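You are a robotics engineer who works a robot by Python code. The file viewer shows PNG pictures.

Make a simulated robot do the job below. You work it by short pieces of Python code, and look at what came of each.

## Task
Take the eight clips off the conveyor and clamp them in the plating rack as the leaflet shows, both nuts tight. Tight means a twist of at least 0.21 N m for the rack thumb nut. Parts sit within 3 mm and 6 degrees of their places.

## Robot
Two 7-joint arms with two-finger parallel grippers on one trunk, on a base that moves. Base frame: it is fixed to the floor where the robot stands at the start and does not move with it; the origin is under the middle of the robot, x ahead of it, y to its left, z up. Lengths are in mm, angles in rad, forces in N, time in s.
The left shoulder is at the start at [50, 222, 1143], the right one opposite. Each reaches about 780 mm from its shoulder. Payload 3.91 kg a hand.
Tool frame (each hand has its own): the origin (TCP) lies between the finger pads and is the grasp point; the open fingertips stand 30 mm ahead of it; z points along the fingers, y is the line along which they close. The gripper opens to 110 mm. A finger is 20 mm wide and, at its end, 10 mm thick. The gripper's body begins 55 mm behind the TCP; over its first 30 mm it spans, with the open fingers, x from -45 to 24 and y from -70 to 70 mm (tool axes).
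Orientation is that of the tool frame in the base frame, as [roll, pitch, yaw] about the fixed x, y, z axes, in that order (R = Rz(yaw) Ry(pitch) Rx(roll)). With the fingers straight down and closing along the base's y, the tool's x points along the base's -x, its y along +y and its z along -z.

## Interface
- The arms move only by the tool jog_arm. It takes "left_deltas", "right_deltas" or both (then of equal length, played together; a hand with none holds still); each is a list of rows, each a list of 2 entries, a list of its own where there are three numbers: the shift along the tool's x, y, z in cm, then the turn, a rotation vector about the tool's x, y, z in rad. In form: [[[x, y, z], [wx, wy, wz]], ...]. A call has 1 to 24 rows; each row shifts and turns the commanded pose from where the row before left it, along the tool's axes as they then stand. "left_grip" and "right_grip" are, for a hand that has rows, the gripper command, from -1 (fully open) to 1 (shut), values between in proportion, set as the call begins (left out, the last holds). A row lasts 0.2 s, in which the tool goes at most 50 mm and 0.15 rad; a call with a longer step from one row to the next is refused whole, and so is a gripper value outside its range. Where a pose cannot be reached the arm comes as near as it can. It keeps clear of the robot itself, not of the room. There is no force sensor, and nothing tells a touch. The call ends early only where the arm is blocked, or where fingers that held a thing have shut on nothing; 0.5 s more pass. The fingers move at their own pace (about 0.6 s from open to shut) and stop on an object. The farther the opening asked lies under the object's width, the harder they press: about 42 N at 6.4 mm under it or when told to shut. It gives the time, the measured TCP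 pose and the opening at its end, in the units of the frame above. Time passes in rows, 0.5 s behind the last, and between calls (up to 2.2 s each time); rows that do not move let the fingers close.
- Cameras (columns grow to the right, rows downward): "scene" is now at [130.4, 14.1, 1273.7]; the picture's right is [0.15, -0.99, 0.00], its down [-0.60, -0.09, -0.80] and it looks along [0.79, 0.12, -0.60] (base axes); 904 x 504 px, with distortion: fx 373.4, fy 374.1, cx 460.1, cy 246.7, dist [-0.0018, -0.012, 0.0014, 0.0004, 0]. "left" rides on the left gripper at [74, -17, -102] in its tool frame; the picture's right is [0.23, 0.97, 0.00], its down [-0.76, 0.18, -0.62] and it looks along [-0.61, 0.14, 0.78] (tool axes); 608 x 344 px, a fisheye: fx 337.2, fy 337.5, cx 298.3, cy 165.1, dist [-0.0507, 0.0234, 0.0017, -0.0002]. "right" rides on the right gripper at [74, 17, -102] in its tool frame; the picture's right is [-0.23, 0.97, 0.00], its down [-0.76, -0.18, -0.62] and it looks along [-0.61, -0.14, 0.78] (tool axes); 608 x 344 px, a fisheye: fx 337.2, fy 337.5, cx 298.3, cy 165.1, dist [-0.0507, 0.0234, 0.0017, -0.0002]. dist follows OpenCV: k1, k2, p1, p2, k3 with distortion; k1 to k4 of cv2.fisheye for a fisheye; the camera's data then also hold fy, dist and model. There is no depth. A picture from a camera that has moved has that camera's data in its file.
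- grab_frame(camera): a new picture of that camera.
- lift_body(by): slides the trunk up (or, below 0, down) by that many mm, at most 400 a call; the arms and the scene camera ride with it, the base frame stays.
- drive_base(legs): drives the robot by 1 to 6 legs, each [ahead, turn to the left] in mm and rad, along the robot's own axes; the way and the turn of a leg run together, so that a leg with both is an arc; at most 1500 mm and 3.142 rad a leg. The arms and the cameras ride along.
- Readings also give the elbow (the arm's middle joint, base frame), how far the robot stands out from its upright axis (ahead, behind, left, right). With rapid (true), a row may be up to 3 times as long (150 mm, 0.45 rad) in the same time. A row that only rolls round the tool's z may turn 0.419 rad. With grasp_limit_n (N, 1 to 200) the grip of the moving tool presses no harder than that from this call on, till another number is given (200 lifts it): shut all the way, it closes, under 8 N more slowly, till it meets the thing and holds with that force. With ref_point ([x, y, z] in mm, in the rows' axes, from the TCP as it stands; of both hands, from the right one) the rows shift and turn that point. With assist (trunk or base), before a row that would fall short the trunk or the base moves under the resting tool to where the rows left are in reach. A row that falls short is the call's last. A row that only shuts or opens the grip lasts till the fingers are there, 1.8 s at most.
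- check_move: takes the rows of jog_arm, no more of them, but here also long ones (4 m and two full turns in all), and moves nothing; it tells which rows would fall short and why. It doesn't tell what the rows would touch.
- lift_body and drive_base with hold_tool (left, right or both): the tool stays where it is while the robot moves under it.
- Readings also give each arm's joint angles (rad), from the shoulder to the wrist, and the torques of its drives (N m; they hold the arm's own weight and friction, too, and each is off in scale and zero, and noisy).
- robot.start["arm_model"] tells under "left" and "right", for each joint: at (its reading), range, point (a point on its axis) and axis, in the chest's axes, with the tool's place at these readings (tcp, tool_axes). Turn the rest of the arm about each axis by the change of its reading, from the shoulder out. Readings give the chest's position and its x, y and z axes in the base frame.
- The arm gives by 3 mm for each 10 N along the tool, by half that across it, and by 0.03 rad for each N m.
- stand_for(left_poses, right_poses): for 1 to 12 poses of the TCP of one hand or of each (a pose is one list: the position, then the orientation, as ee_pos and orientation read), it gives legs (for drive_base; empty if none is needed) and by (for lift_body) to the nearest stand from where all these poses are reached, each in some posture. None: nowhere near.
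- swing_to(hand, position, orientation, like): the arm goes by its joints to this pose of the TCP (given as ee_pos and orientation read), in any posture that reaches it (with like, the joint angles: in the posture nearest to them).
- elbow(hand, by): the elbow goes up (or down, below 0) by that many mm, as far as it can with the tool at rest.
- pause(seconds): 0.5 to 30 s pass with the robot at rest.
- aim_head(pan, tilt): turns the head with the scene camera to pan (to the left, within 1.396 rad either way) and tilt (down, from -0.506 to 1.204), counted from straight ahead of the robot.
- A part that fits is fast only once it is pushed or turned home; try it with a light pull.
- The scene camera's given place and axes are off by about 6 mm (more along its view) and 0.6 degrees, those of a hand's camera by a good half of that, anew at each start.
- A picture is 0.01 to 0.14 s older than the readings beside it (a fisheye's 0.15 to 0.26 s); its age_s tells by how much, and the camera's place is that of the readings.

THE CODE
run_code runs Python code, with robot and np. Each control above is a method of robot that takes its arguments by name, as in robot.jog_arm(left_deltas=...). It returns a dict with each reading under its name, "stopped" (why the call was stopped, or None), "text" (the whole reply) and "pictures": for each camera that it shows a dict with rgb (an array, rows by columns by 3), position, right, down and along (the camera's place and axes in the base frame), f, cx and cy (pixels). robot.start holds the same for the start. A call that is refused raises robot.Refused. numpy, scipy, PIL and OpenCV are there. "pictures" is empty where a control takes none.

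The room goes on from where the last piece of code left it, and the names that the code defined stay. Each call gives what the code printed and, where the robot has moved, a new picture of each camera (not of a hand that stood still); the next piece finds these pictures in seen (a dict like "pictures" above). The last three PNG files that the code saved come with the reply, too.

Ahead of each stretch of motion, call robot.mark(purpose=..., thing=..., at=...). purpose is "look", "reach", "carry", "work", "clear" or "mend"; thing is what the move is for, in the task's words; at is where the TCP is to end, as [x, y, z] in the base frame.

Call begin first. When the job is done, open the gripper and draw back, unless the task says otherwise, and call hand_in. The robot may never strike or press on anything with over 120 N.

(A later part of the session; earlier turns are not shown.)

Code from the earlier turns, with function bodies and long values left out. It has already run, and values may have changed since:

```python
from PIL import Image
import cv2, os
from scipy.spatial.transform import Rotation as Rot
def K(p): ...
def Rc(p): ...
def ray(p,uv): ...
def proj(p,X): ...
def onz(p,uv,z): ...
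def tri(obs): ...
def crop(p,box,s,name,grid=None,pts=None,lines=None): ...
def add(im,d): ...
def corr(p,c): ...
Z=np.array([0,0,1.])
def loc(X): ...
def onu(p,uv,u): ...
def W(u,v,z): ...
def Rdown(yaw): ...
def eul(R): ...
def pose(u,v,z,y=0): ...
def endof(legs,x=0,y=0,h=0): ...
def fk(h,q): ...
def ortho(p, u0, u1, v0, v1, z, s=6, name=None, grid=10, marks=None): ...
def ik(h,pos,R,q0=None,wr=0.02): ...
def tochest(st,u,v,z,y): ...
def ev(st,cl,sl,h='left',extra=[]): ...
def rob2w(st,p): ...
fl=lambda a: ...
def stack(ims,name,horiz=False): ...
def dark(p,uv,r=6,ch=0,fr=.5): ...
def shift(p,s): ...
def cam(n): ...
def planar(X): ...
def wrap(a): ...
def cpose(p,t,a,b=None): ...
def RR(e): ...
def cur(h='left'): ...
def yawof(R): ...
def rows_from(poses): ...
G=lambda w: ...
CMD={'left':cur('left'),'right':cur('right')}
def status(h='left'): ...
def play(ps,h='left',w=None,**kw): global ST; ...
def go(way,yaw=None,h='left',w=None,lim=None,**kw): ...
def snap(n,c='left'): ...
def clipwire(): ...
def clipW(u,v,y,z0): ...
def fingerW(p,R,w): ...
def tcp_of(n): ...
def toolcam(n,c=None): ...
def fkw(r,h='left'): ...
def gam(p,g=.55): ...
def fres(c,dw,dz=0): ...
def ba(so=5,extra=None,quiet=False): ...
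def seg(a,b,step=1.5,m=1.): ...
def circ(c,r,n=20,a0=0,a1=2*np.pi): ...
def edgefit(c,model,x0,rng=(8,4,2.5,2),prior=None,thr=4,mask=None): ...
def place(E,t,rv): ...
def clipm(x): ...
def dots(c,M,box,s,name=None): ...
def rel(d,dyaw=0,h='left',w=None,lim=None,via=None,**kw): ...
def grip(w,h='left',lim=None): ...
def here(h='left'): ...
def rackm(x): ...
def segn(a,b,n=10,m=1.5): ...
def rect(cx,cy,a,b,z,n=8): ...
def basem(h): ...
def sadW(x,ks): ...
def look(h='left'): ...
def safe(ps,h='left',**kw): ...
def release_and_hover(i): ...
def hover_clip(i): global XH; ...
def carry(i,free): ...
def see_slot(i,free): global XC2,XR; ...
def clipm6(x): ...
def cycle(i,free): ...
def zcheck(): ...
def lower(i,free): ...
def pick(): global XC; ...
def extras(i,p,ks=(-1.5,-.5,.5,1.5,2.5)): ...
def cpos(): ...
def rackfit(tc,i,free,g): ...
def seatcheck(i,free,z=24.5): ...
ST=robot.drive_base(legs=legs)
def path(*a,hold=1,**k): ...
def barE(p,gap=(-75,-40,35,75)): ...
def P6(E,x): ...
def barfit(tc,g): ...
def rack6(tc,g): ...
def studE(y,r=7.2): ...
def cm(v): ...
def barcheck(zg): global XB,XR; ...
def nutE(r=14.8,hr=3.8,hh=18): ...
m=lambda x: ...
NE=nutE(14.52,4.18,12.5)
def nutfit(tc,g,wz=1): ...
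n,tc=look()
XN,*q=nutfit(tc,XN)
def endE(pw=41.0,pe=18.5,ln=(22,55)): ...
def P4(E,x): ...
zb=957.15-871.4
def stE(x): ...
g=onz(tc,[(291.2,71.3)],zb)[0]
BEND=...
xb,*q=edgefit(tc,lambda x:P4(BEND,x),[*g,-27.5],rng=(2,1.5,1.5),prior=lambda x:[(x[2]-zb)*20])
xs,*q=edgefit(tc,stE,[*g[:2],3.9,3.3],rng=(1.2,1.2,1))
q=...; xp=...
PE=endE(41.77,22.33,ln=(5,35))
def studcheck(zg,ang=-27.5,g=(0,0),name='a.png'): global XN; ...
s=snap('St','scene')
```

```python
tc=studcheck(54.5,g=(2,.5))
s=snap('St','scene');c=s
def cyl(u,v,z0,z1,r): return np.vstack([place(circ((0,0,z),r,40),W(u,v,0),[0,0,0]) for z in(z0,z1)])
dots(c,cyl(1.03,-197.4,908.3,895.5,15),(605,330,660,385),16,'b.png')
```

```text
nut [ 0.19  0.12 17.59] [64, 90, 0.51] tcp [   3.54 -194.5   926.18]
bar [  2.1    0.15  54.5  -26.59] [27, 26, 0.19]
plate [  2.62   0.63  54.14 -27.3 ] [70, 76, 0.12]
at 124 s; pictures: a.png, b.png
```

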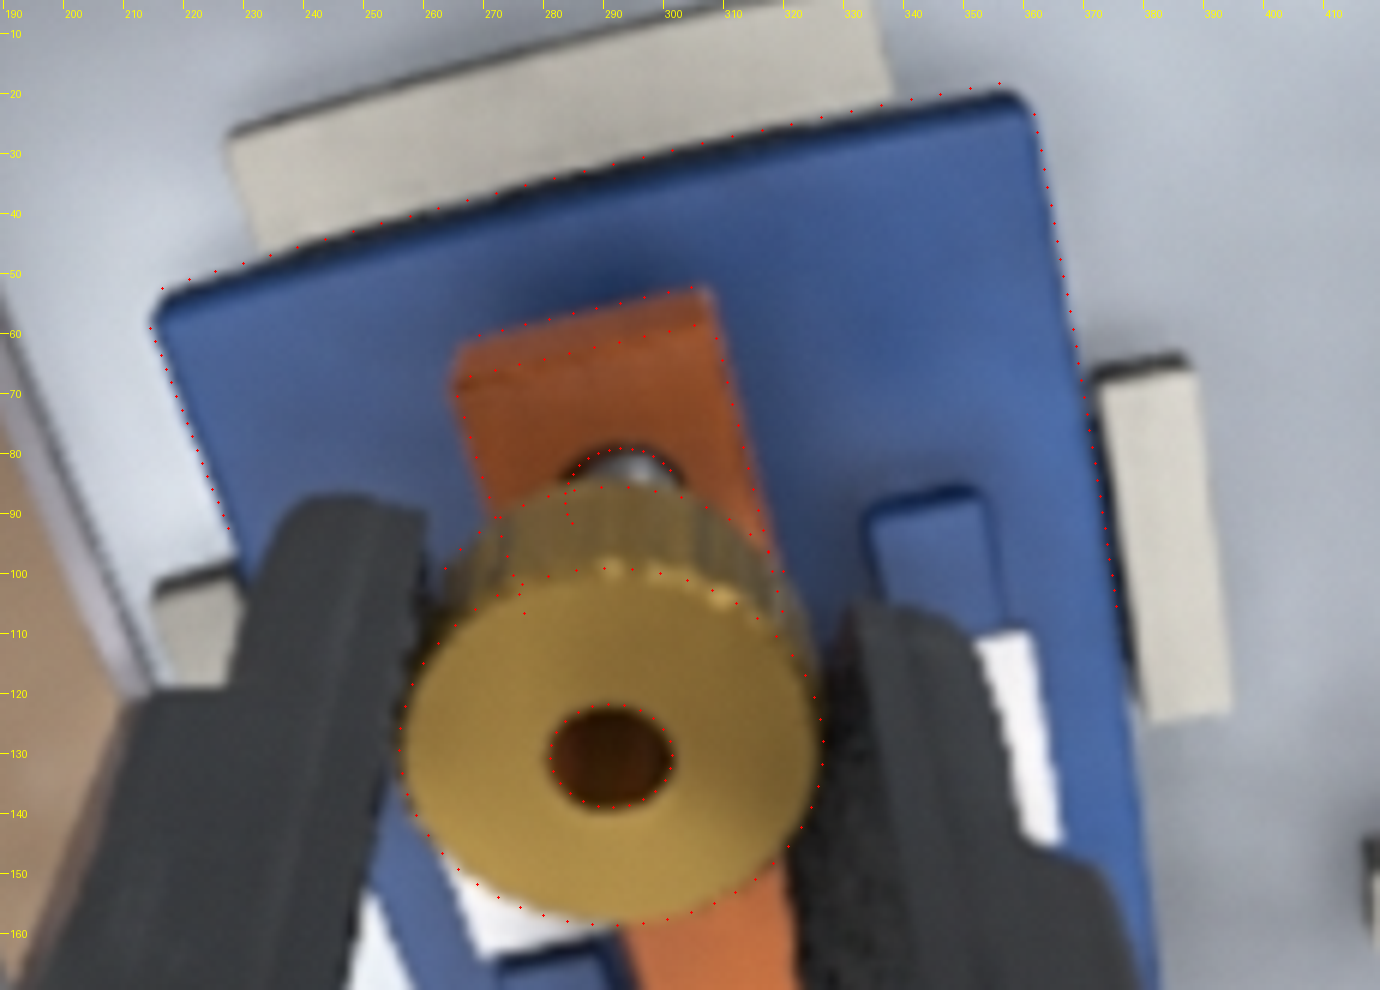

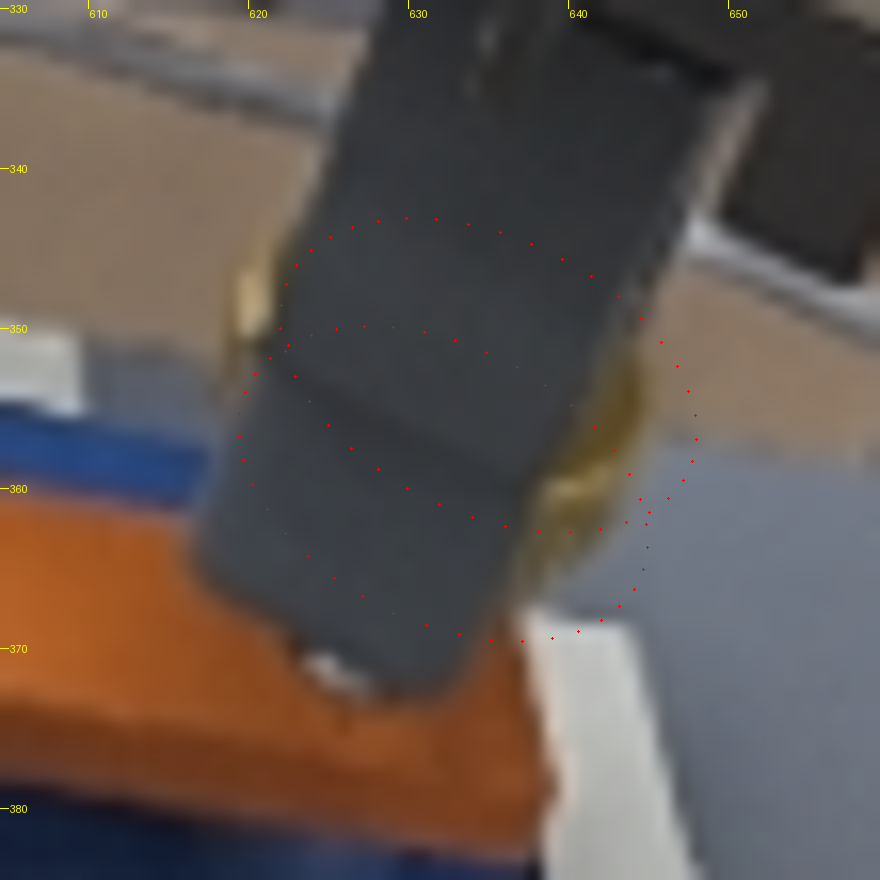

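```python
def reg(c1,c2,box,z,s=4):
    a,b=[np.array(ortho(c,*box,z,s,None,None).convert('L'),np.float32) for c in(c1,c2)]
    M=np.eye(2,3,dtype=np.float32);_,M=cv2.findTransformECC(a,b,M,cv2.MOTION_TRANSLATION)
    return np.array([-M[1,2],-M[0,2]])/s   # (du,dv) of things in c2 against c1
off=reg(cam('S9'),c,(-62,-25,-235,-135),848);print(off)
def sil(x):
    v=W(x[0],x[1],0)-c['position'];az=np.arctan2(v[1],v[0]);out=[]
    for sg in(1,-1):
        p=W(x[0],x[1],0)+x[2]*np.array([-np.sin(az),np.cos(az),0])*sg;out+=[segn(p+Z*900,p+Z*908,10,0)]
    return np.vstack(out)
x,*q=edgefit(c,sil,[2.5,-194.2,15],rng=(1.5,1.2),prior=lambda x:[(x[0]-2.5)*10]);print(x,q)
v=loc(c['position']);d=np.array([1,-197.4])-v[:2];d/=np.linalg.norm(d);nn=np.array([-d[1],d[0]]);print(nn,(x[:2]-off-[1.03,-197.4])@nn)
c9=cam('S7');off7=reg(cam('S9'),c9,(-62,-25,-235,-135),848);print(off7)
stack([dots(c,sil(x),(605,330,660,385),14),dots(c9,np.vstack([cyl(1.03+off7[0],-197.4+off7[1],887,861.5,3.9),cyl(1.03+off7[0],-197.4+off7[1],848,861.5,7.3)]),(605,345,650,395),15)],'b.png',True)
```

```text
[0.1  0.08]
[   2.5  -194.52   14.72] [19, 20, 0.18]
[0.41 0.91] 3.1155794450998817
[0.13 0.09]
at 124 s; pictures: b.png
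```

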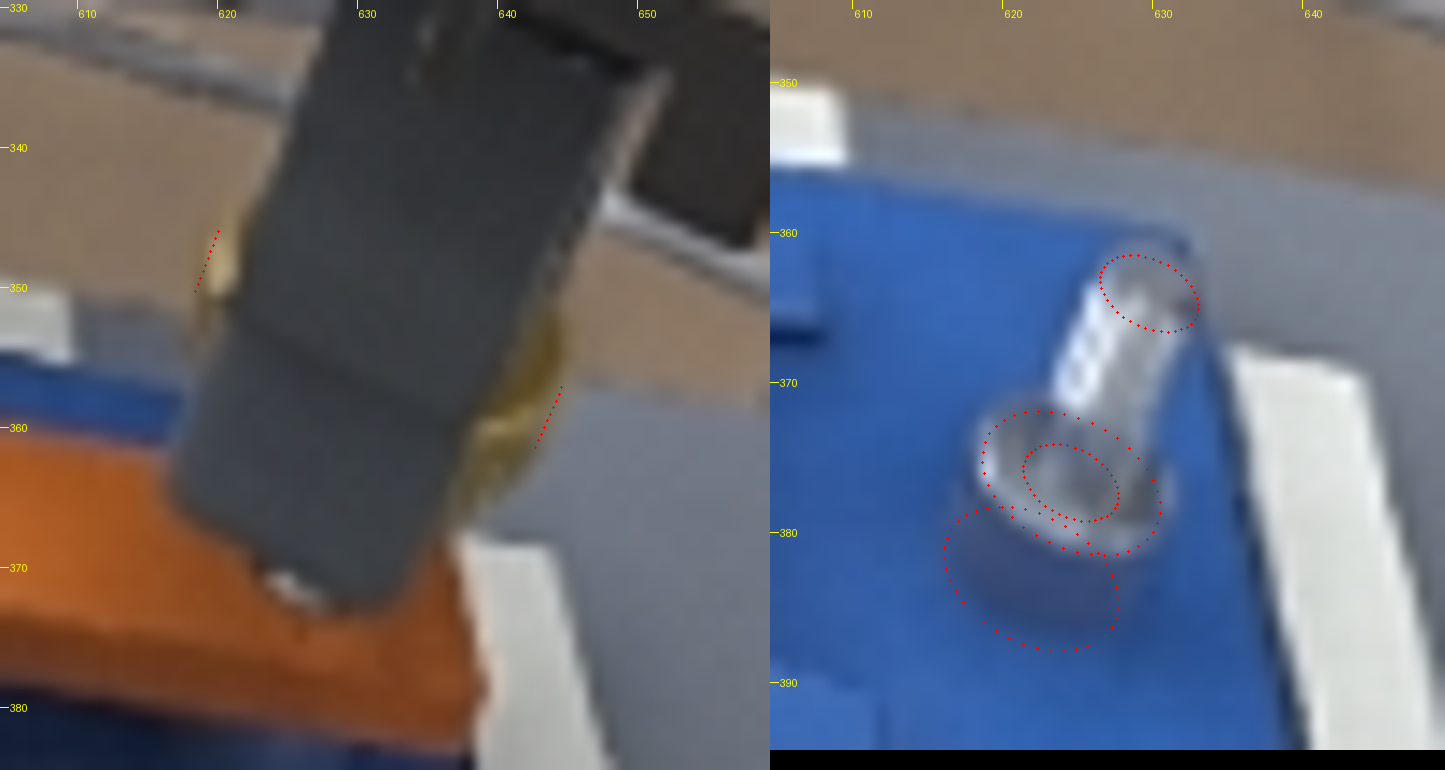

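```python
def side(key,ztop,name=None,rng=(2.5,1.5,1.2)):
    c=snap('St','scene');st=SC[key]
    off=reg(cam('S9'),c,(-62,-25,-235,-135) if key=='R' else (-62,-25,140,240),848)
    v=loc(c['position']);d=st-v[:2];d/=np.linalg.norm(d);nn=np.array([-d[1],d[0]])
    def m(x): return np.vstack([segn(W(*(st+off+nn*(x[0]+sg*x[1])),ztop-8),W(*(st+off+nn*(x[0]+sg*x[1])),ztop-.5),10,0) for sg in(1,-1)])
    x,*q=edgefit(c,m,[0,14.75],rng=rng,prior=lambda x:[(x[1]-14.75)*2]);print('side offset',x,q,'n',nn,'off',off)
    u,v=proj(c,W(*st,890))[0].astype(int)
    return dots(c,m(x),(u-35,v-30,u+35,v+30),12,name)
SC={'R':np.array([1.4,-197.5]),'L':np.array([2.6,203.3])}
rel((2.8,.3,1.5),0,vmax=5,hold=2)
studcheck(53,g=(-.5,.2));side('R',906.5,'b.png')
```

```text
left t 124.8 loc [   2.14 -196.39  924.  ] yaw 62.86 tilt [-0.    0.07] w 28.8 err [ 1.36  1.38 -0.5 ] stopped None
   q [1.497, 0.457, -1.559, 1.515, 1.506, -1.55, 2.655] tq [20.27, 0.04, 4.93, 0.98, 0.04, 0.14, -0.1] chest [122.8, -29.7, 1143.4]
nut [-0.38  0.17 18.52] [64, 90, 0.43] tcp [   3.95 -197.58  923.4 ]
bar [  0.04   0.2   53.   -27.46] [27, 26, 0.28]
plate [  0.26   0.6   53.06 -27.71] [63, 76, 0.16]
side offset [-0.57 13.7 ] [20, 20, 0.14] n [0.41 0.91] off [0.12 0.19]
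at 125 s; pictures: scene, a.png, b.png
```

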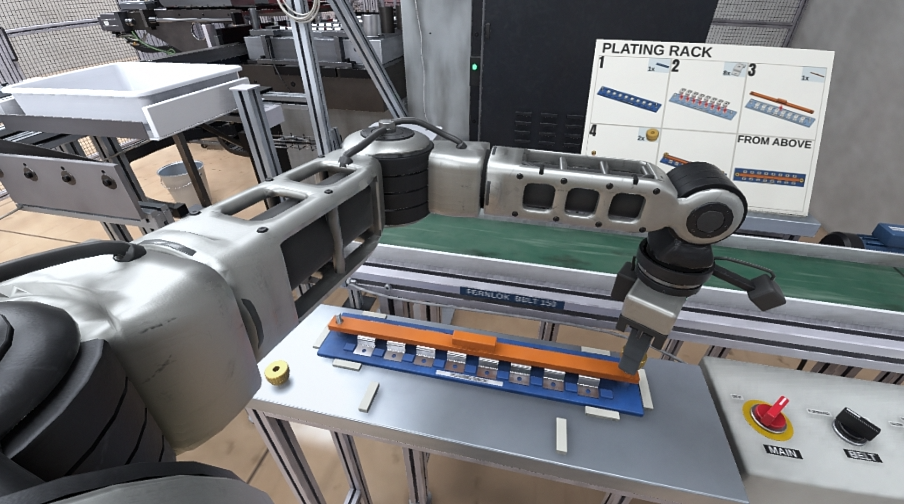

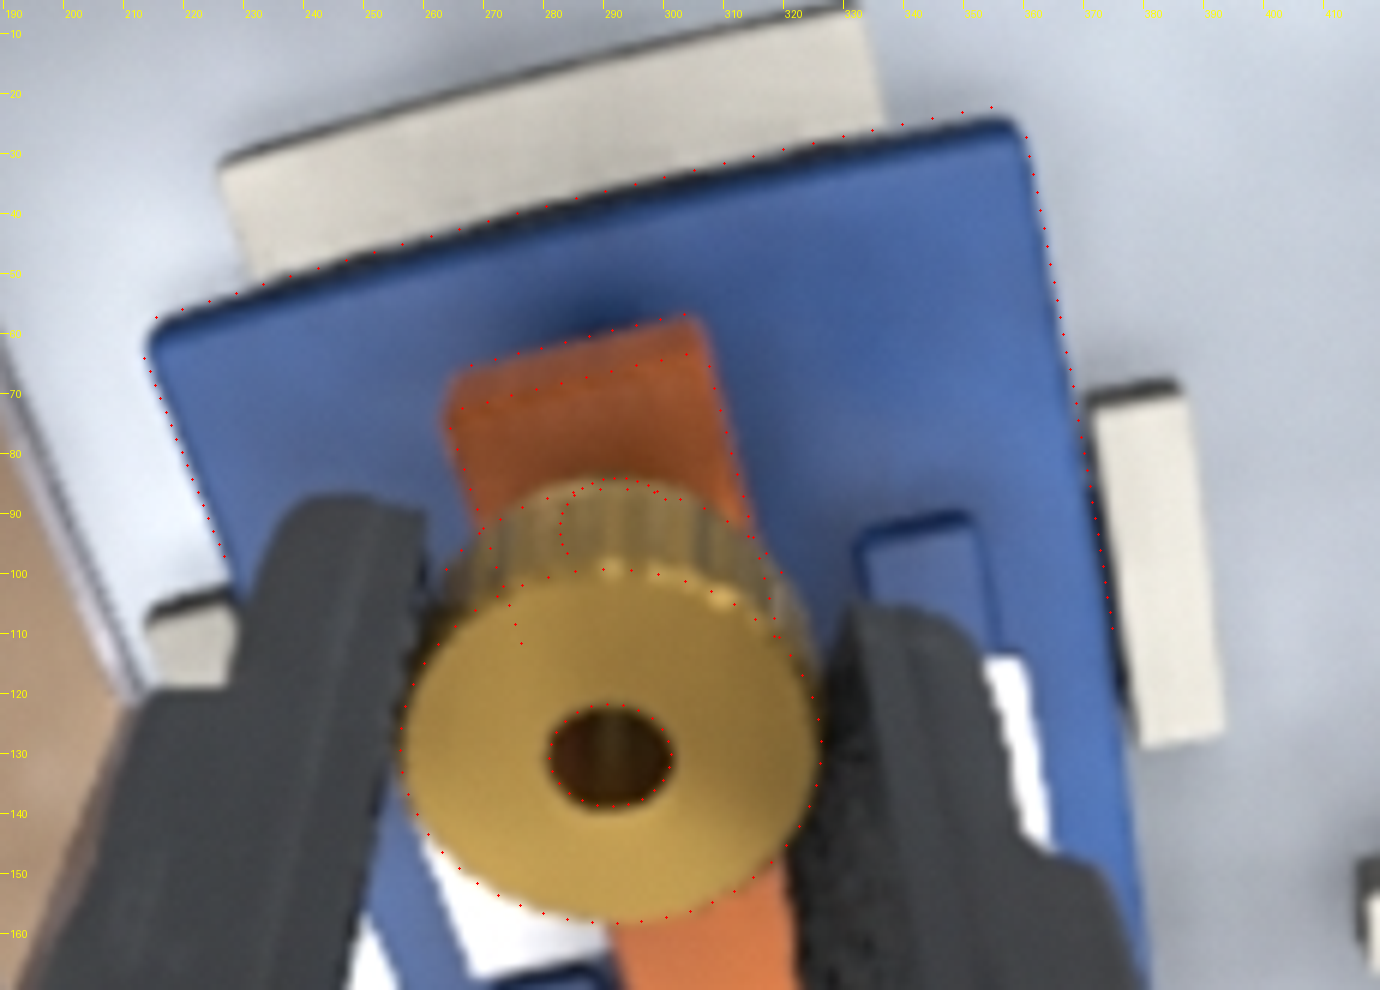

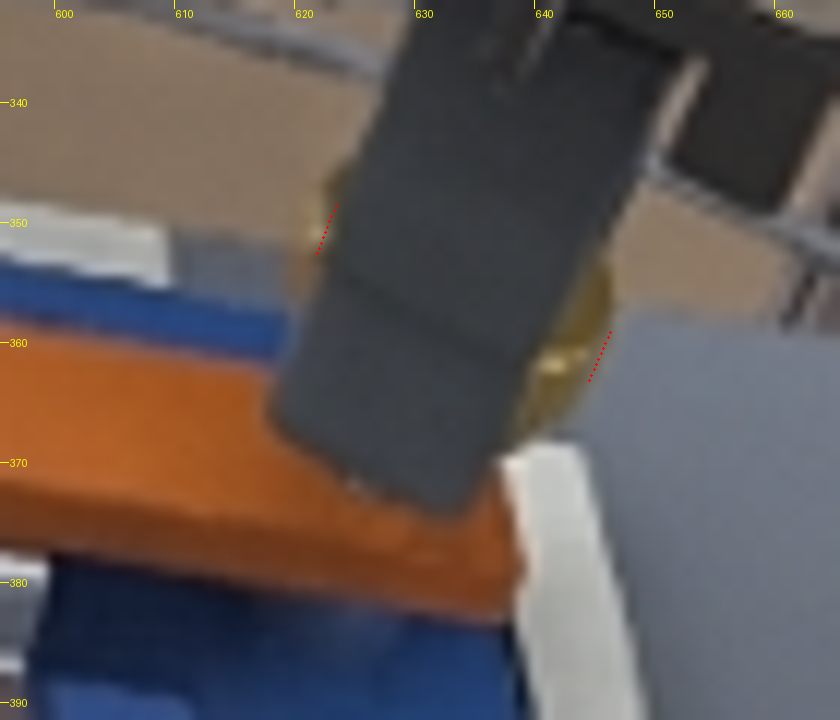

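```python
rel((.4,.15,6),0,via=(.4,.15,1),vmax=3,blend=.4,hold=1)
studcheck(48,g=(0,.3));side('R',901,'b.png')
```

```text
left t 125.8 loc [   1.28 -198.76  918.2 ] yaw 62.86 tilt [0.05 0.17] w 28.8 err [ 0.82 -0.69 -0.3 ] stopped None
   q [1.487, 0.452, -1.564, 1.511, 1.497, -1.541, 2.656] tq [21.35, 0.72, 5.05, 1.38, 0.12, 0.15, -0.17] chest [122.8, -29.7, 1143.5]
nut [-0.55  0.15 18.56] [69, 90, 0.34] tcp [   1.37 -197.05  918.2 ]
bar [ -0.99   0.56  48.   -27.75] [22, 26, 0.16]
plate [ -0.68   0.37  47.83 -27.32] [73, 76, 0.1]
side offset [-1.57 13.58] [20, 20, 0.14] n [0.41 0.91] off [0.1  0.15]
at 126 s; pictures: scene, left, a.png, b.png
```

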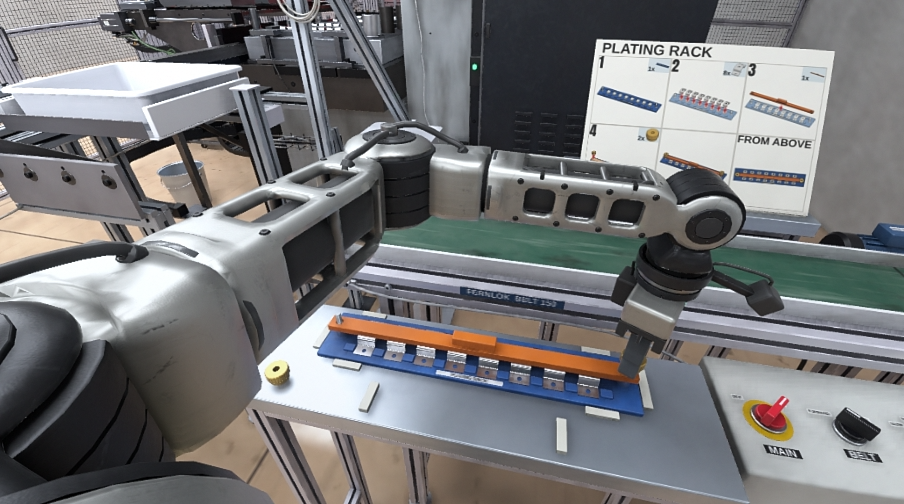

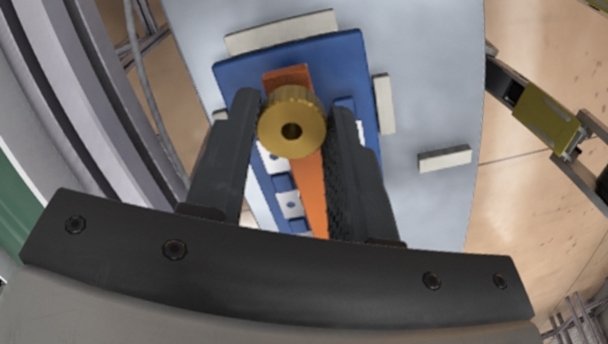

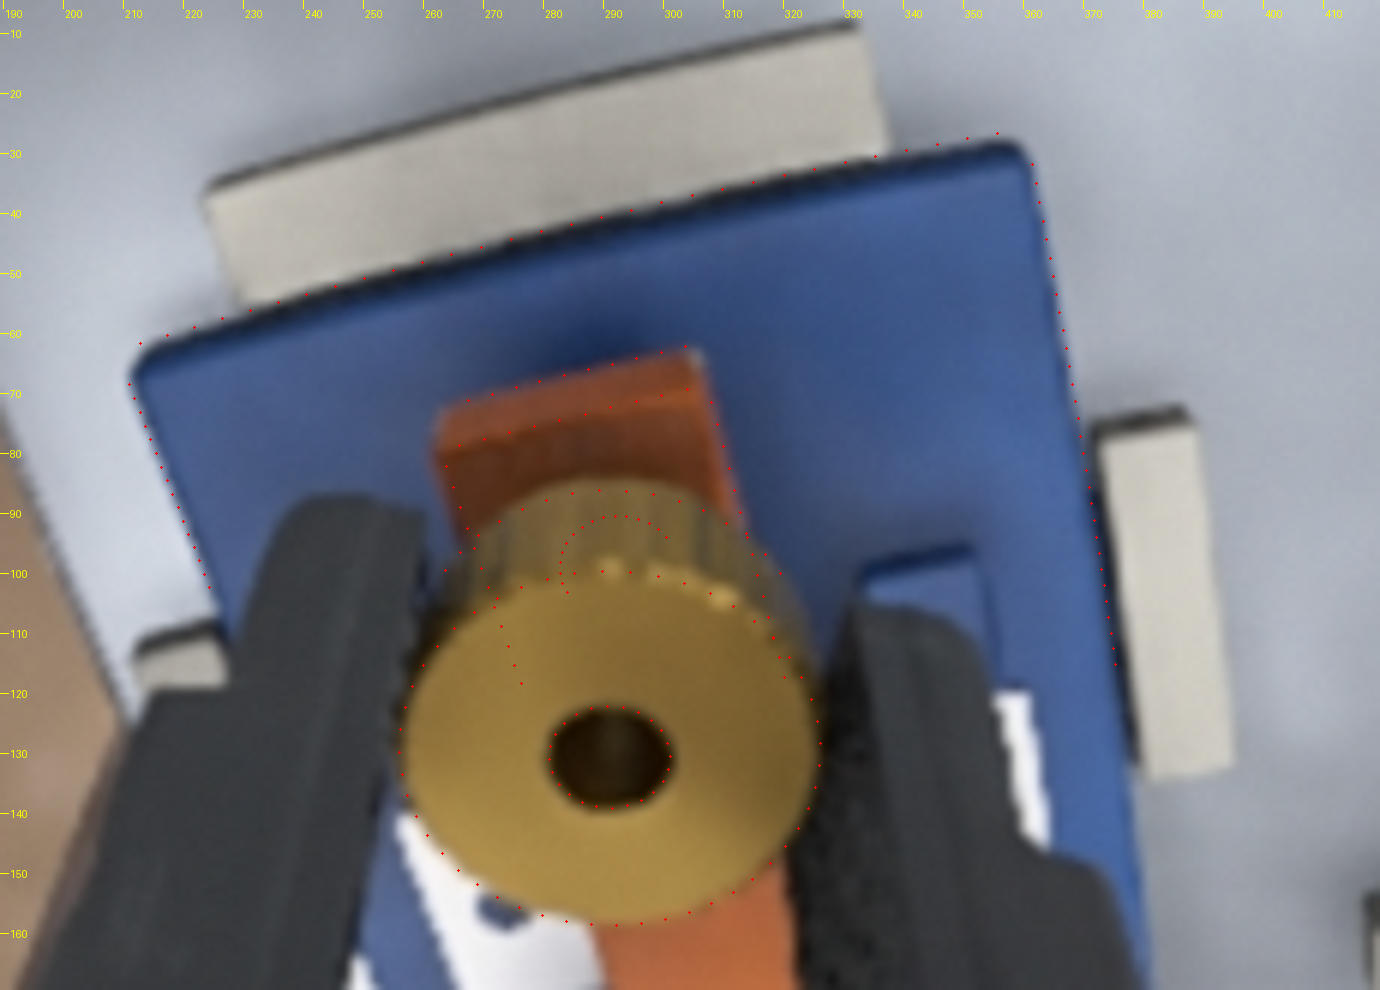

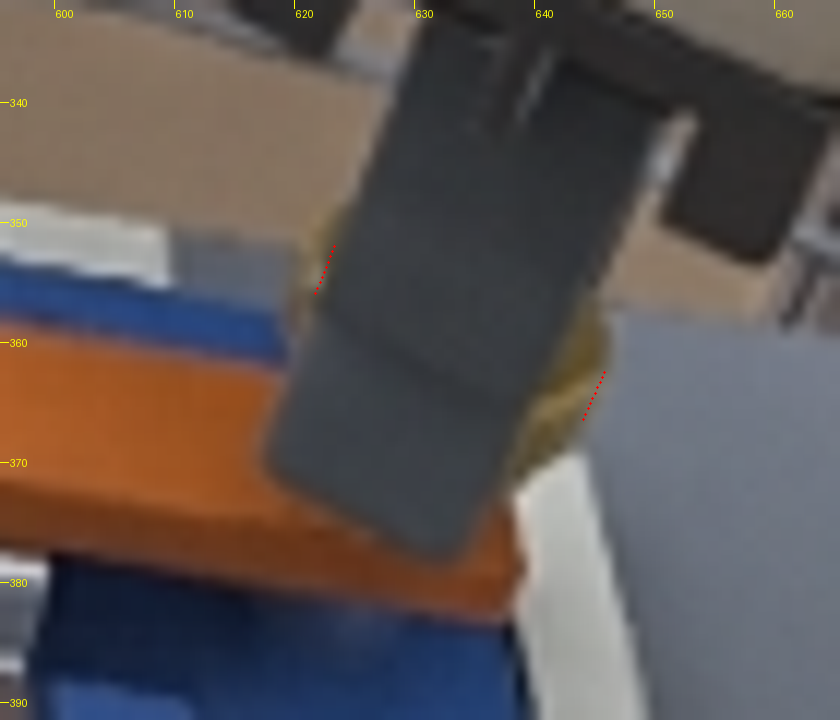

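```python
rel((-.3,0,4),0,vmax=3,hold=1)
studcheck(45,g=(-.5,.3));side('R',898,'b.png')
```

```text
left t 126.8 loc [   1.7  -197.83  914.6 ] yaw 62.86 tilt [0.11 0.01] w 28.8 err [ 1.11 -0.03  0.1 ] stopped None
   q [1.48, 0.457, -1.566, 1.513, 1.492, -1.534, 2.655] tq [20.09, 0.51, 4.49, 1.29, -0.01, 0.17, -0.08] chest [122.8, -29.7, 1143.4]
nut [-0.52  0.14 18.64] [64, 90, 0.46] tcp [   2.42 -196.71  913.6 ]
bar [ -1.23   0.81  45.   -27.27] [20, 26, 0.11]
plate [ -0.51   0.51  44.12 -27.32] [74, 76, 0.11]
side offset [-1.05 13.64] [20, 20, 0.23] n [0.41 0.91] off [0.12 0.24]
at 127 s; pictures: scene, left, a.png, b.png
```

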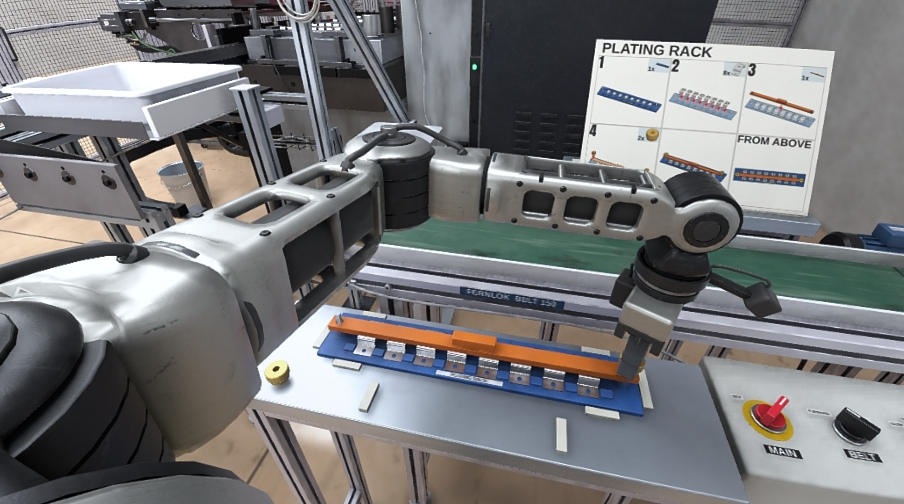

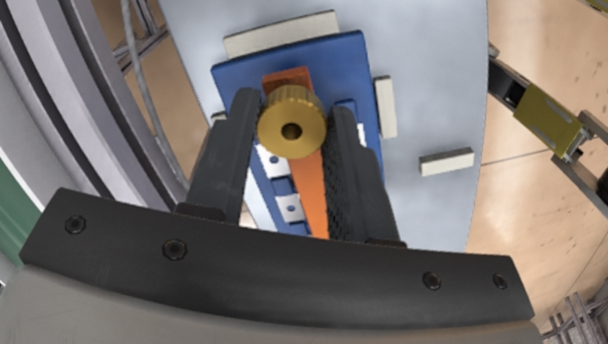

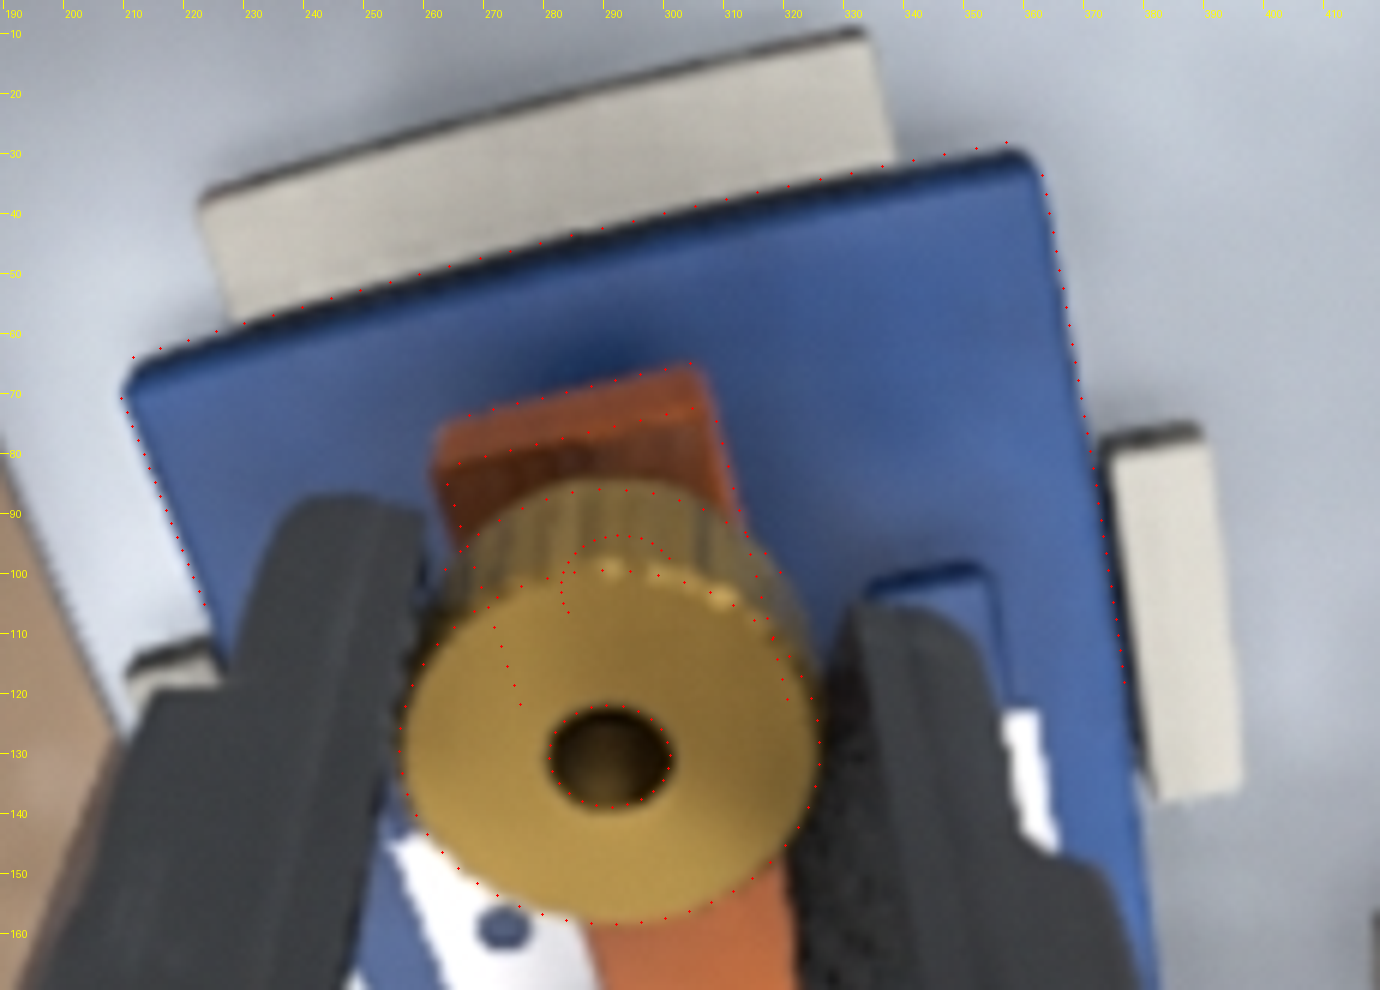

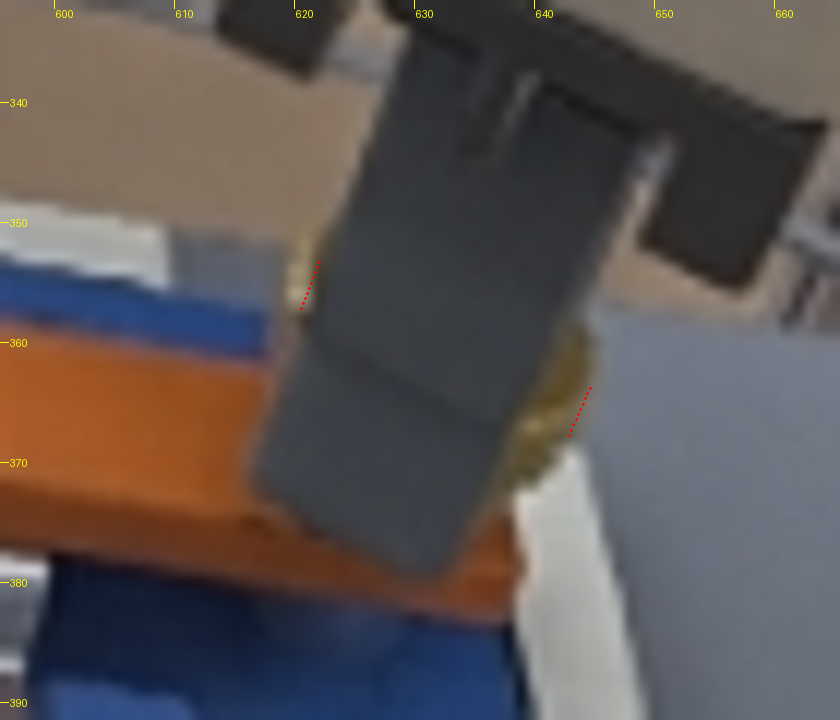

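```python
rel((0,0,3),0,vmax=3,hold=1)
studcheck(42.5,g=(-.5,.3));
```

```text
left t 127.5 loc [   2.32 -197.36  912.6 ] yaw 62.86 tilt [0.11 0.01] w 28.8 err [1.73 0.44 1.1 ] stopped None
   q [1.477, 0.456, -1.567, 1.511, 1.489, -1.531, 2.655] tq [20.0, 0.49, 4.68, 1.37, 0.05, 0.08, -0.07] chest [122.8, -29.7, 1143.5]
nut [-1.08  0.29 19.7 ] [71, 90, 0.3] tcp [   1.65 -197.12  911.34]
bar [ -0.8    0.51  42.5  -26.93] [23, 26, 0.17]
plate [  0.09   0.22  41.59 -27.37] [70, 76, 0.09]
at 128 s; pictures: scene, a.png
```

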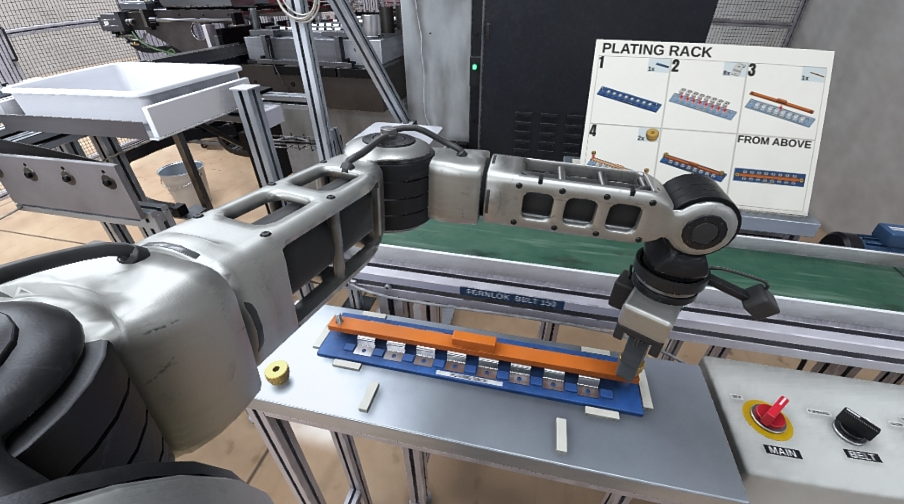

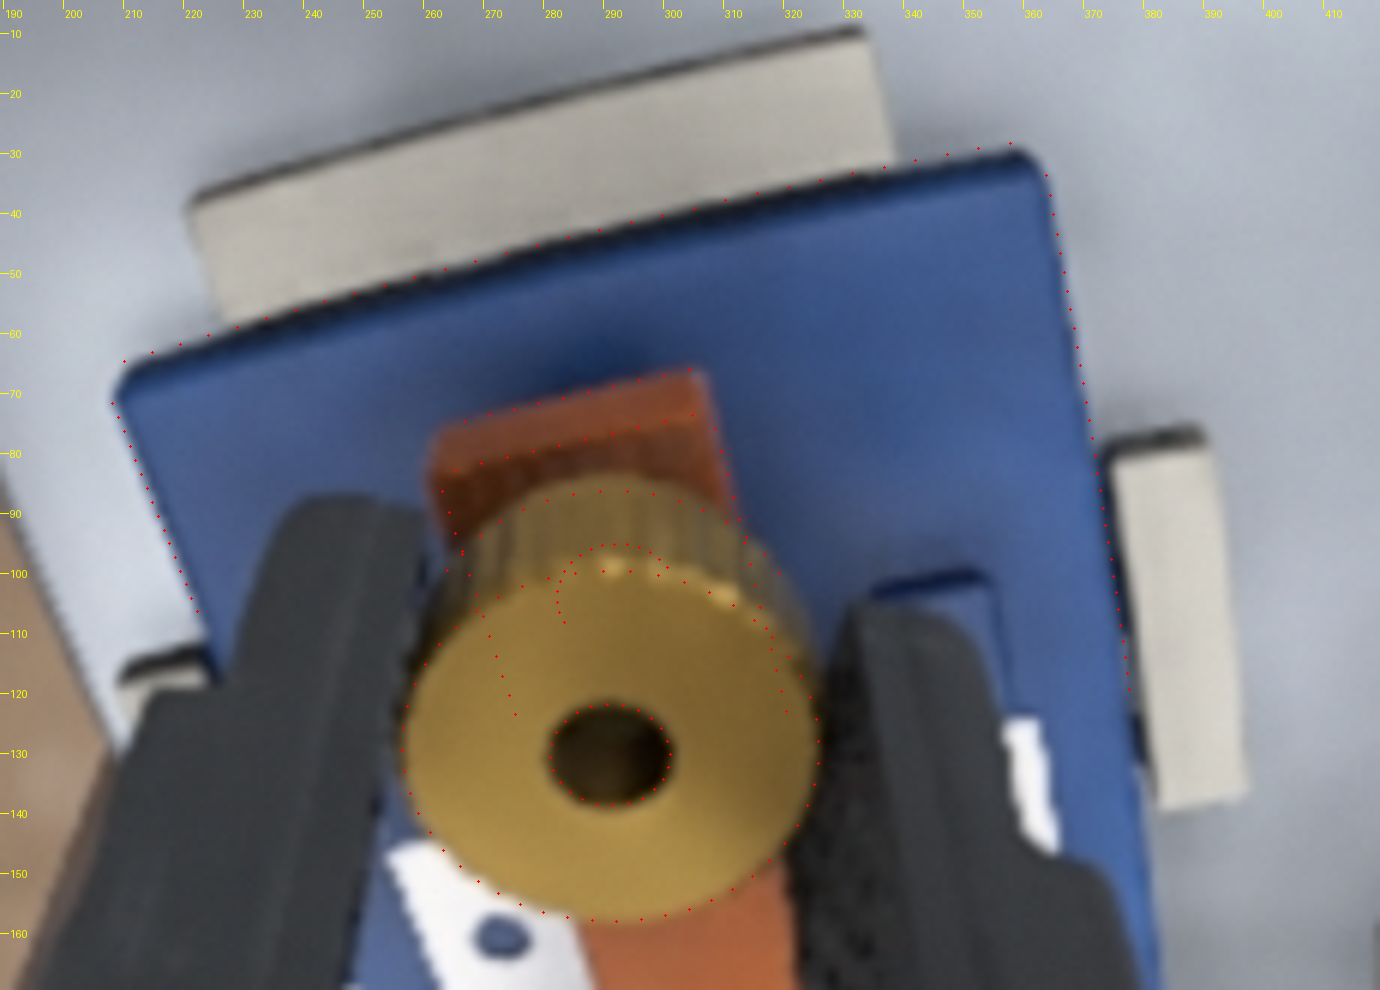

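```python
XN=np.array([0,0.1,18.])
rel((0,0,3),0,vmax=3,hold=1)
studcheck(40,g=(0,.3));
```

```text
left t 128.2 loc [   2.32 -197.36  912.6 ] yaw 62.86 tilt [0.11 0.01] w 28.8 err [1.73 0.44 4.1 ] stopped None
   q [1.475, 0.456, -1.566, 1.51, 1.487, -1.531, 2.653] tq [14.72, -0.75, 3.04, 0.25, -0.22, 0.41, -0.07] chest [123.2, -29.4, 1142.7]
nut [ 0.06  0.08 18.08] [61, 90, 0.46] tcp [   1.68 -197.14  911.34]
bar [  0.09   0.07  40.   -26.7 ] [26, 26, 0.19]
plate [  1.16   0.72  39.16 -27.46] [62, 76, 0.09]
at 128 s; pictures: scene, a.png
```

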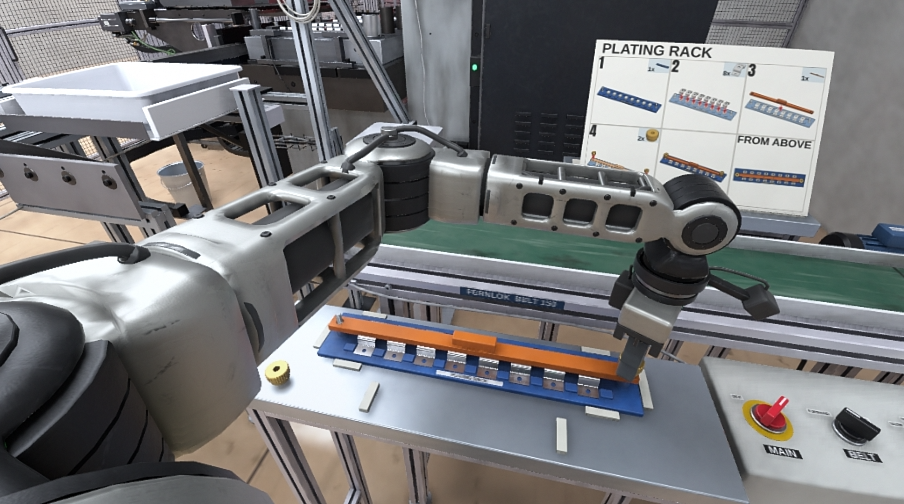

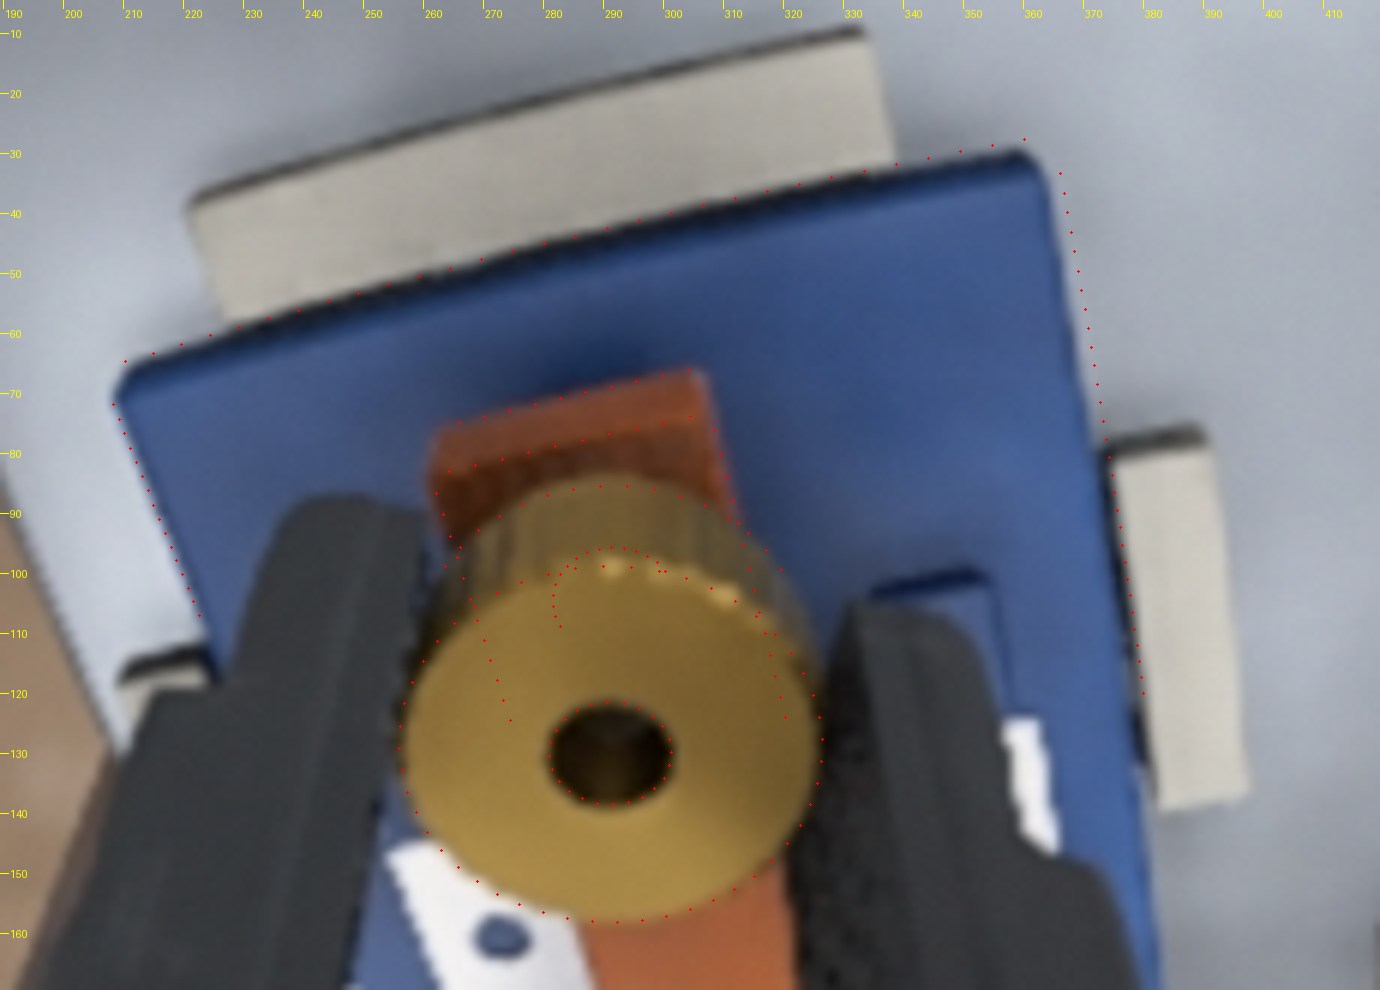

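```python
def rollposes(ang,step=.4,h='left'):
    p,R=CMD[h];n=int(np.ceil(abs(ang)/step))+1
    w=np.ones(n);w[0]=w[-1]=.5;f=np.r_[0,np.cumsum(w)]/w.sum()
    return [(p,R@Rot.from_euler('z',ang*t).as_matrix()) for t in f]
def roll(ang,step=.4,w=None,lim=None):
    global ST
    ps=rollposes(ang,step);rows=[[[0,0,0],[0,0,r[1][2]]] for r in rows_from(ps)];assert len(rows)<=24
    kw={}
    if w is not None:kw['left_grip']=G(w)
    if lim is not None:kw['grasp_limit_n']=lim
    ST=robot.jog_arm(left_deltas=rows,**kw)
    if ST['stopped']:print(ST['text']);raise RuntimeError('stopped')
    CMD['left']=ps[-1];status()
print(robot.check_move(left_deltas=[[[0,0,0],[0,0,.39]]]*14)['text'])
roll(2.2,lim=15)
n,tc=look();XN,*q=nutfit(tc,[0,.1,18],3);print(XN,q,loc(tcp_of(n)[0]))
crop(tc,(190,5,420,170),6,'a.png')
```

```text
every row is in reach
left t 130.1 loc [   0.98 -196.94  912.2 ] yaw -62.8 tilt [ 0.11 -0.14] w 28.9 err [0.39 0.85 3.7 ] stopped None
   q [1.504, 0.457, -1.613, 1.513, 1.513, -1.494, 0.461] tq [16.84, -0.49, 2.99, 0.14, -0.03, 0.19, -0.2] chest [122.7, -30.4, 1144.0]
[ 0.17 -0.07 17.94] [60, 90, 0.45] [   1.3  -197.79  911.15]
at 130 s; pictures: scene, left, a.png
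```

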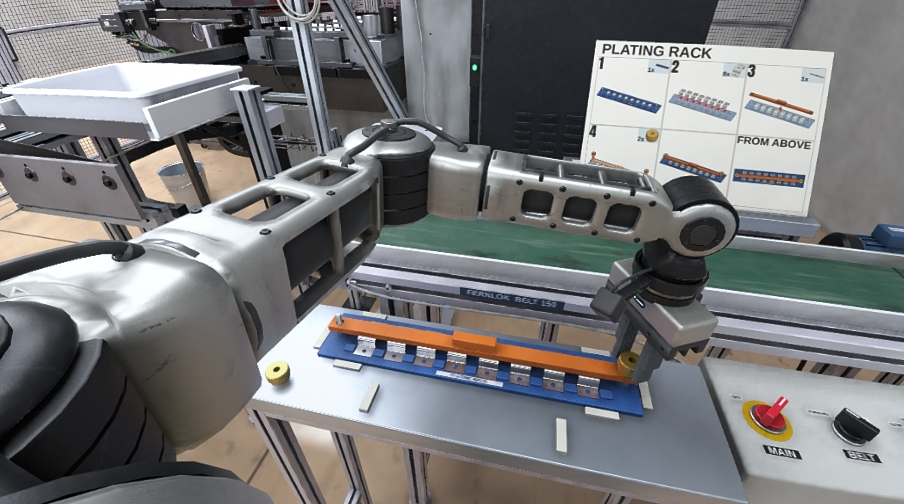

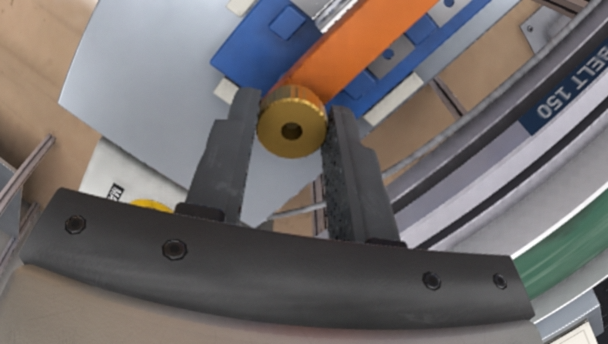

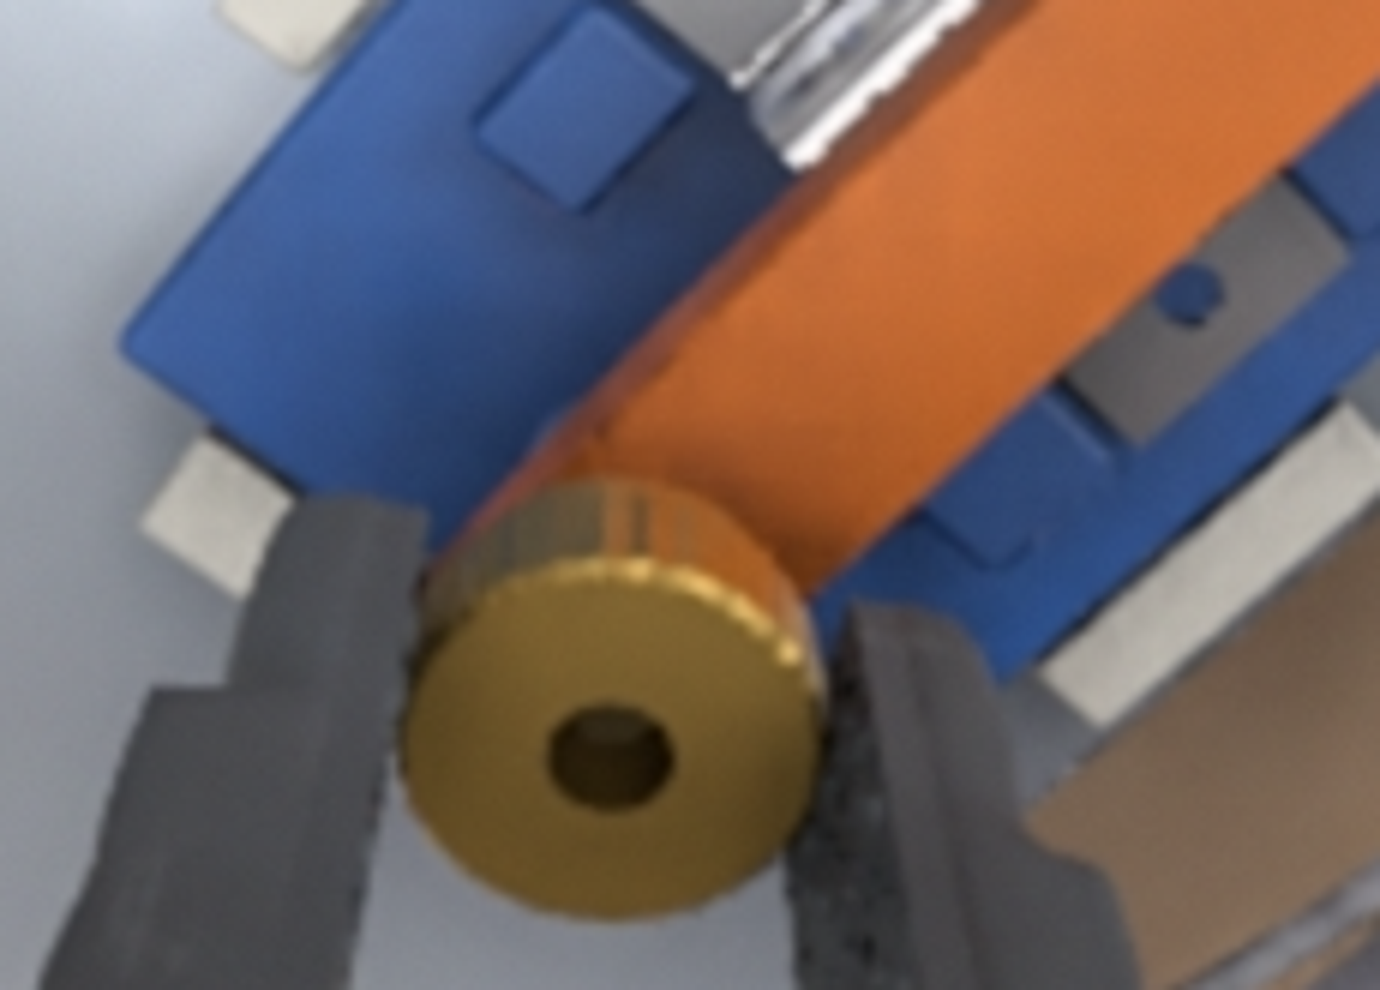

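```python
HIST=[]
def bore(name='a.png',k=4):
    n,tc=look();acc=tc['rgb'].astype(float)
    for i in range(k-1):acc+=robot.grab_frame(camera='left')['pictures']['left']['rgb']
    tc['rgb']=(acc/k).astype(np.uint8)
    x,*q=nutfit(tc,[0,.1,18],3);c=proj(tc,x)[0]
    u,v=int(round(c[0])),int(round(c[1]))
    a=acc[v-14:v+15,u-14:u+15]/k;a=np.clip((a/ max(a[8:21,8:21].max(),40))**.8*230,0,255).astype(np.uint8)
    HIST.append(Image.fromarray(a).resize((261,261),Image.BICUBIC))
    ds=np.arange(0,12,.25);pts=proj(tc,np.c_[x[0]-3.4+0*ds,x[1]+.7+0*ds,x[2]+ds]).astype(np.float32)
    pr=np.mean([cv2.remap((acc/k).mean(2).astype(np.float32),pts[None,:,0]+o,pts[None,:,1],cv2.INTER_CUBIC)[0] for o in(-1,0,1)],0);g=np.gradient(pr)
    zt=(tcp_of(n)[0][2]+cur()[0][2])/2
    print('nut',x,'px',c,'tip depth',ds[2+np.argmax(g[2:-8])],'tcp z',round(zt,2))
    stack([stack(HIST[-6:],None,True),crop(tc,(190,40,420,180),4,None)],name)
bore()
roll(3.2)
bore()
```

```text
nut [ 0.17 -0.05 17.97] px [290.99 130.09] tip depth 7.0 tcp z 911.68
left t 132.2 loc [   2.23 -197.34  911.9 ] yaw 113.62 tilt [0.01 0.19] w 28.9 err [1.63 0.46 3.4 ] stopped None
   q [1.524, 0.454, -1.644, 1.51, 1.532, -1.477, -2.738] tq [17.29, 0.46, 3.93, 0.42, -0.02, 0.12, -0.17] chest [124.9, -29.7, 1142.8]
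nut [-0.15  0.21 18.07] px [291.45 130.71] tip depth 6.0 tcp z 911.69
at 132 s; pictures: scene, left, a.png
```

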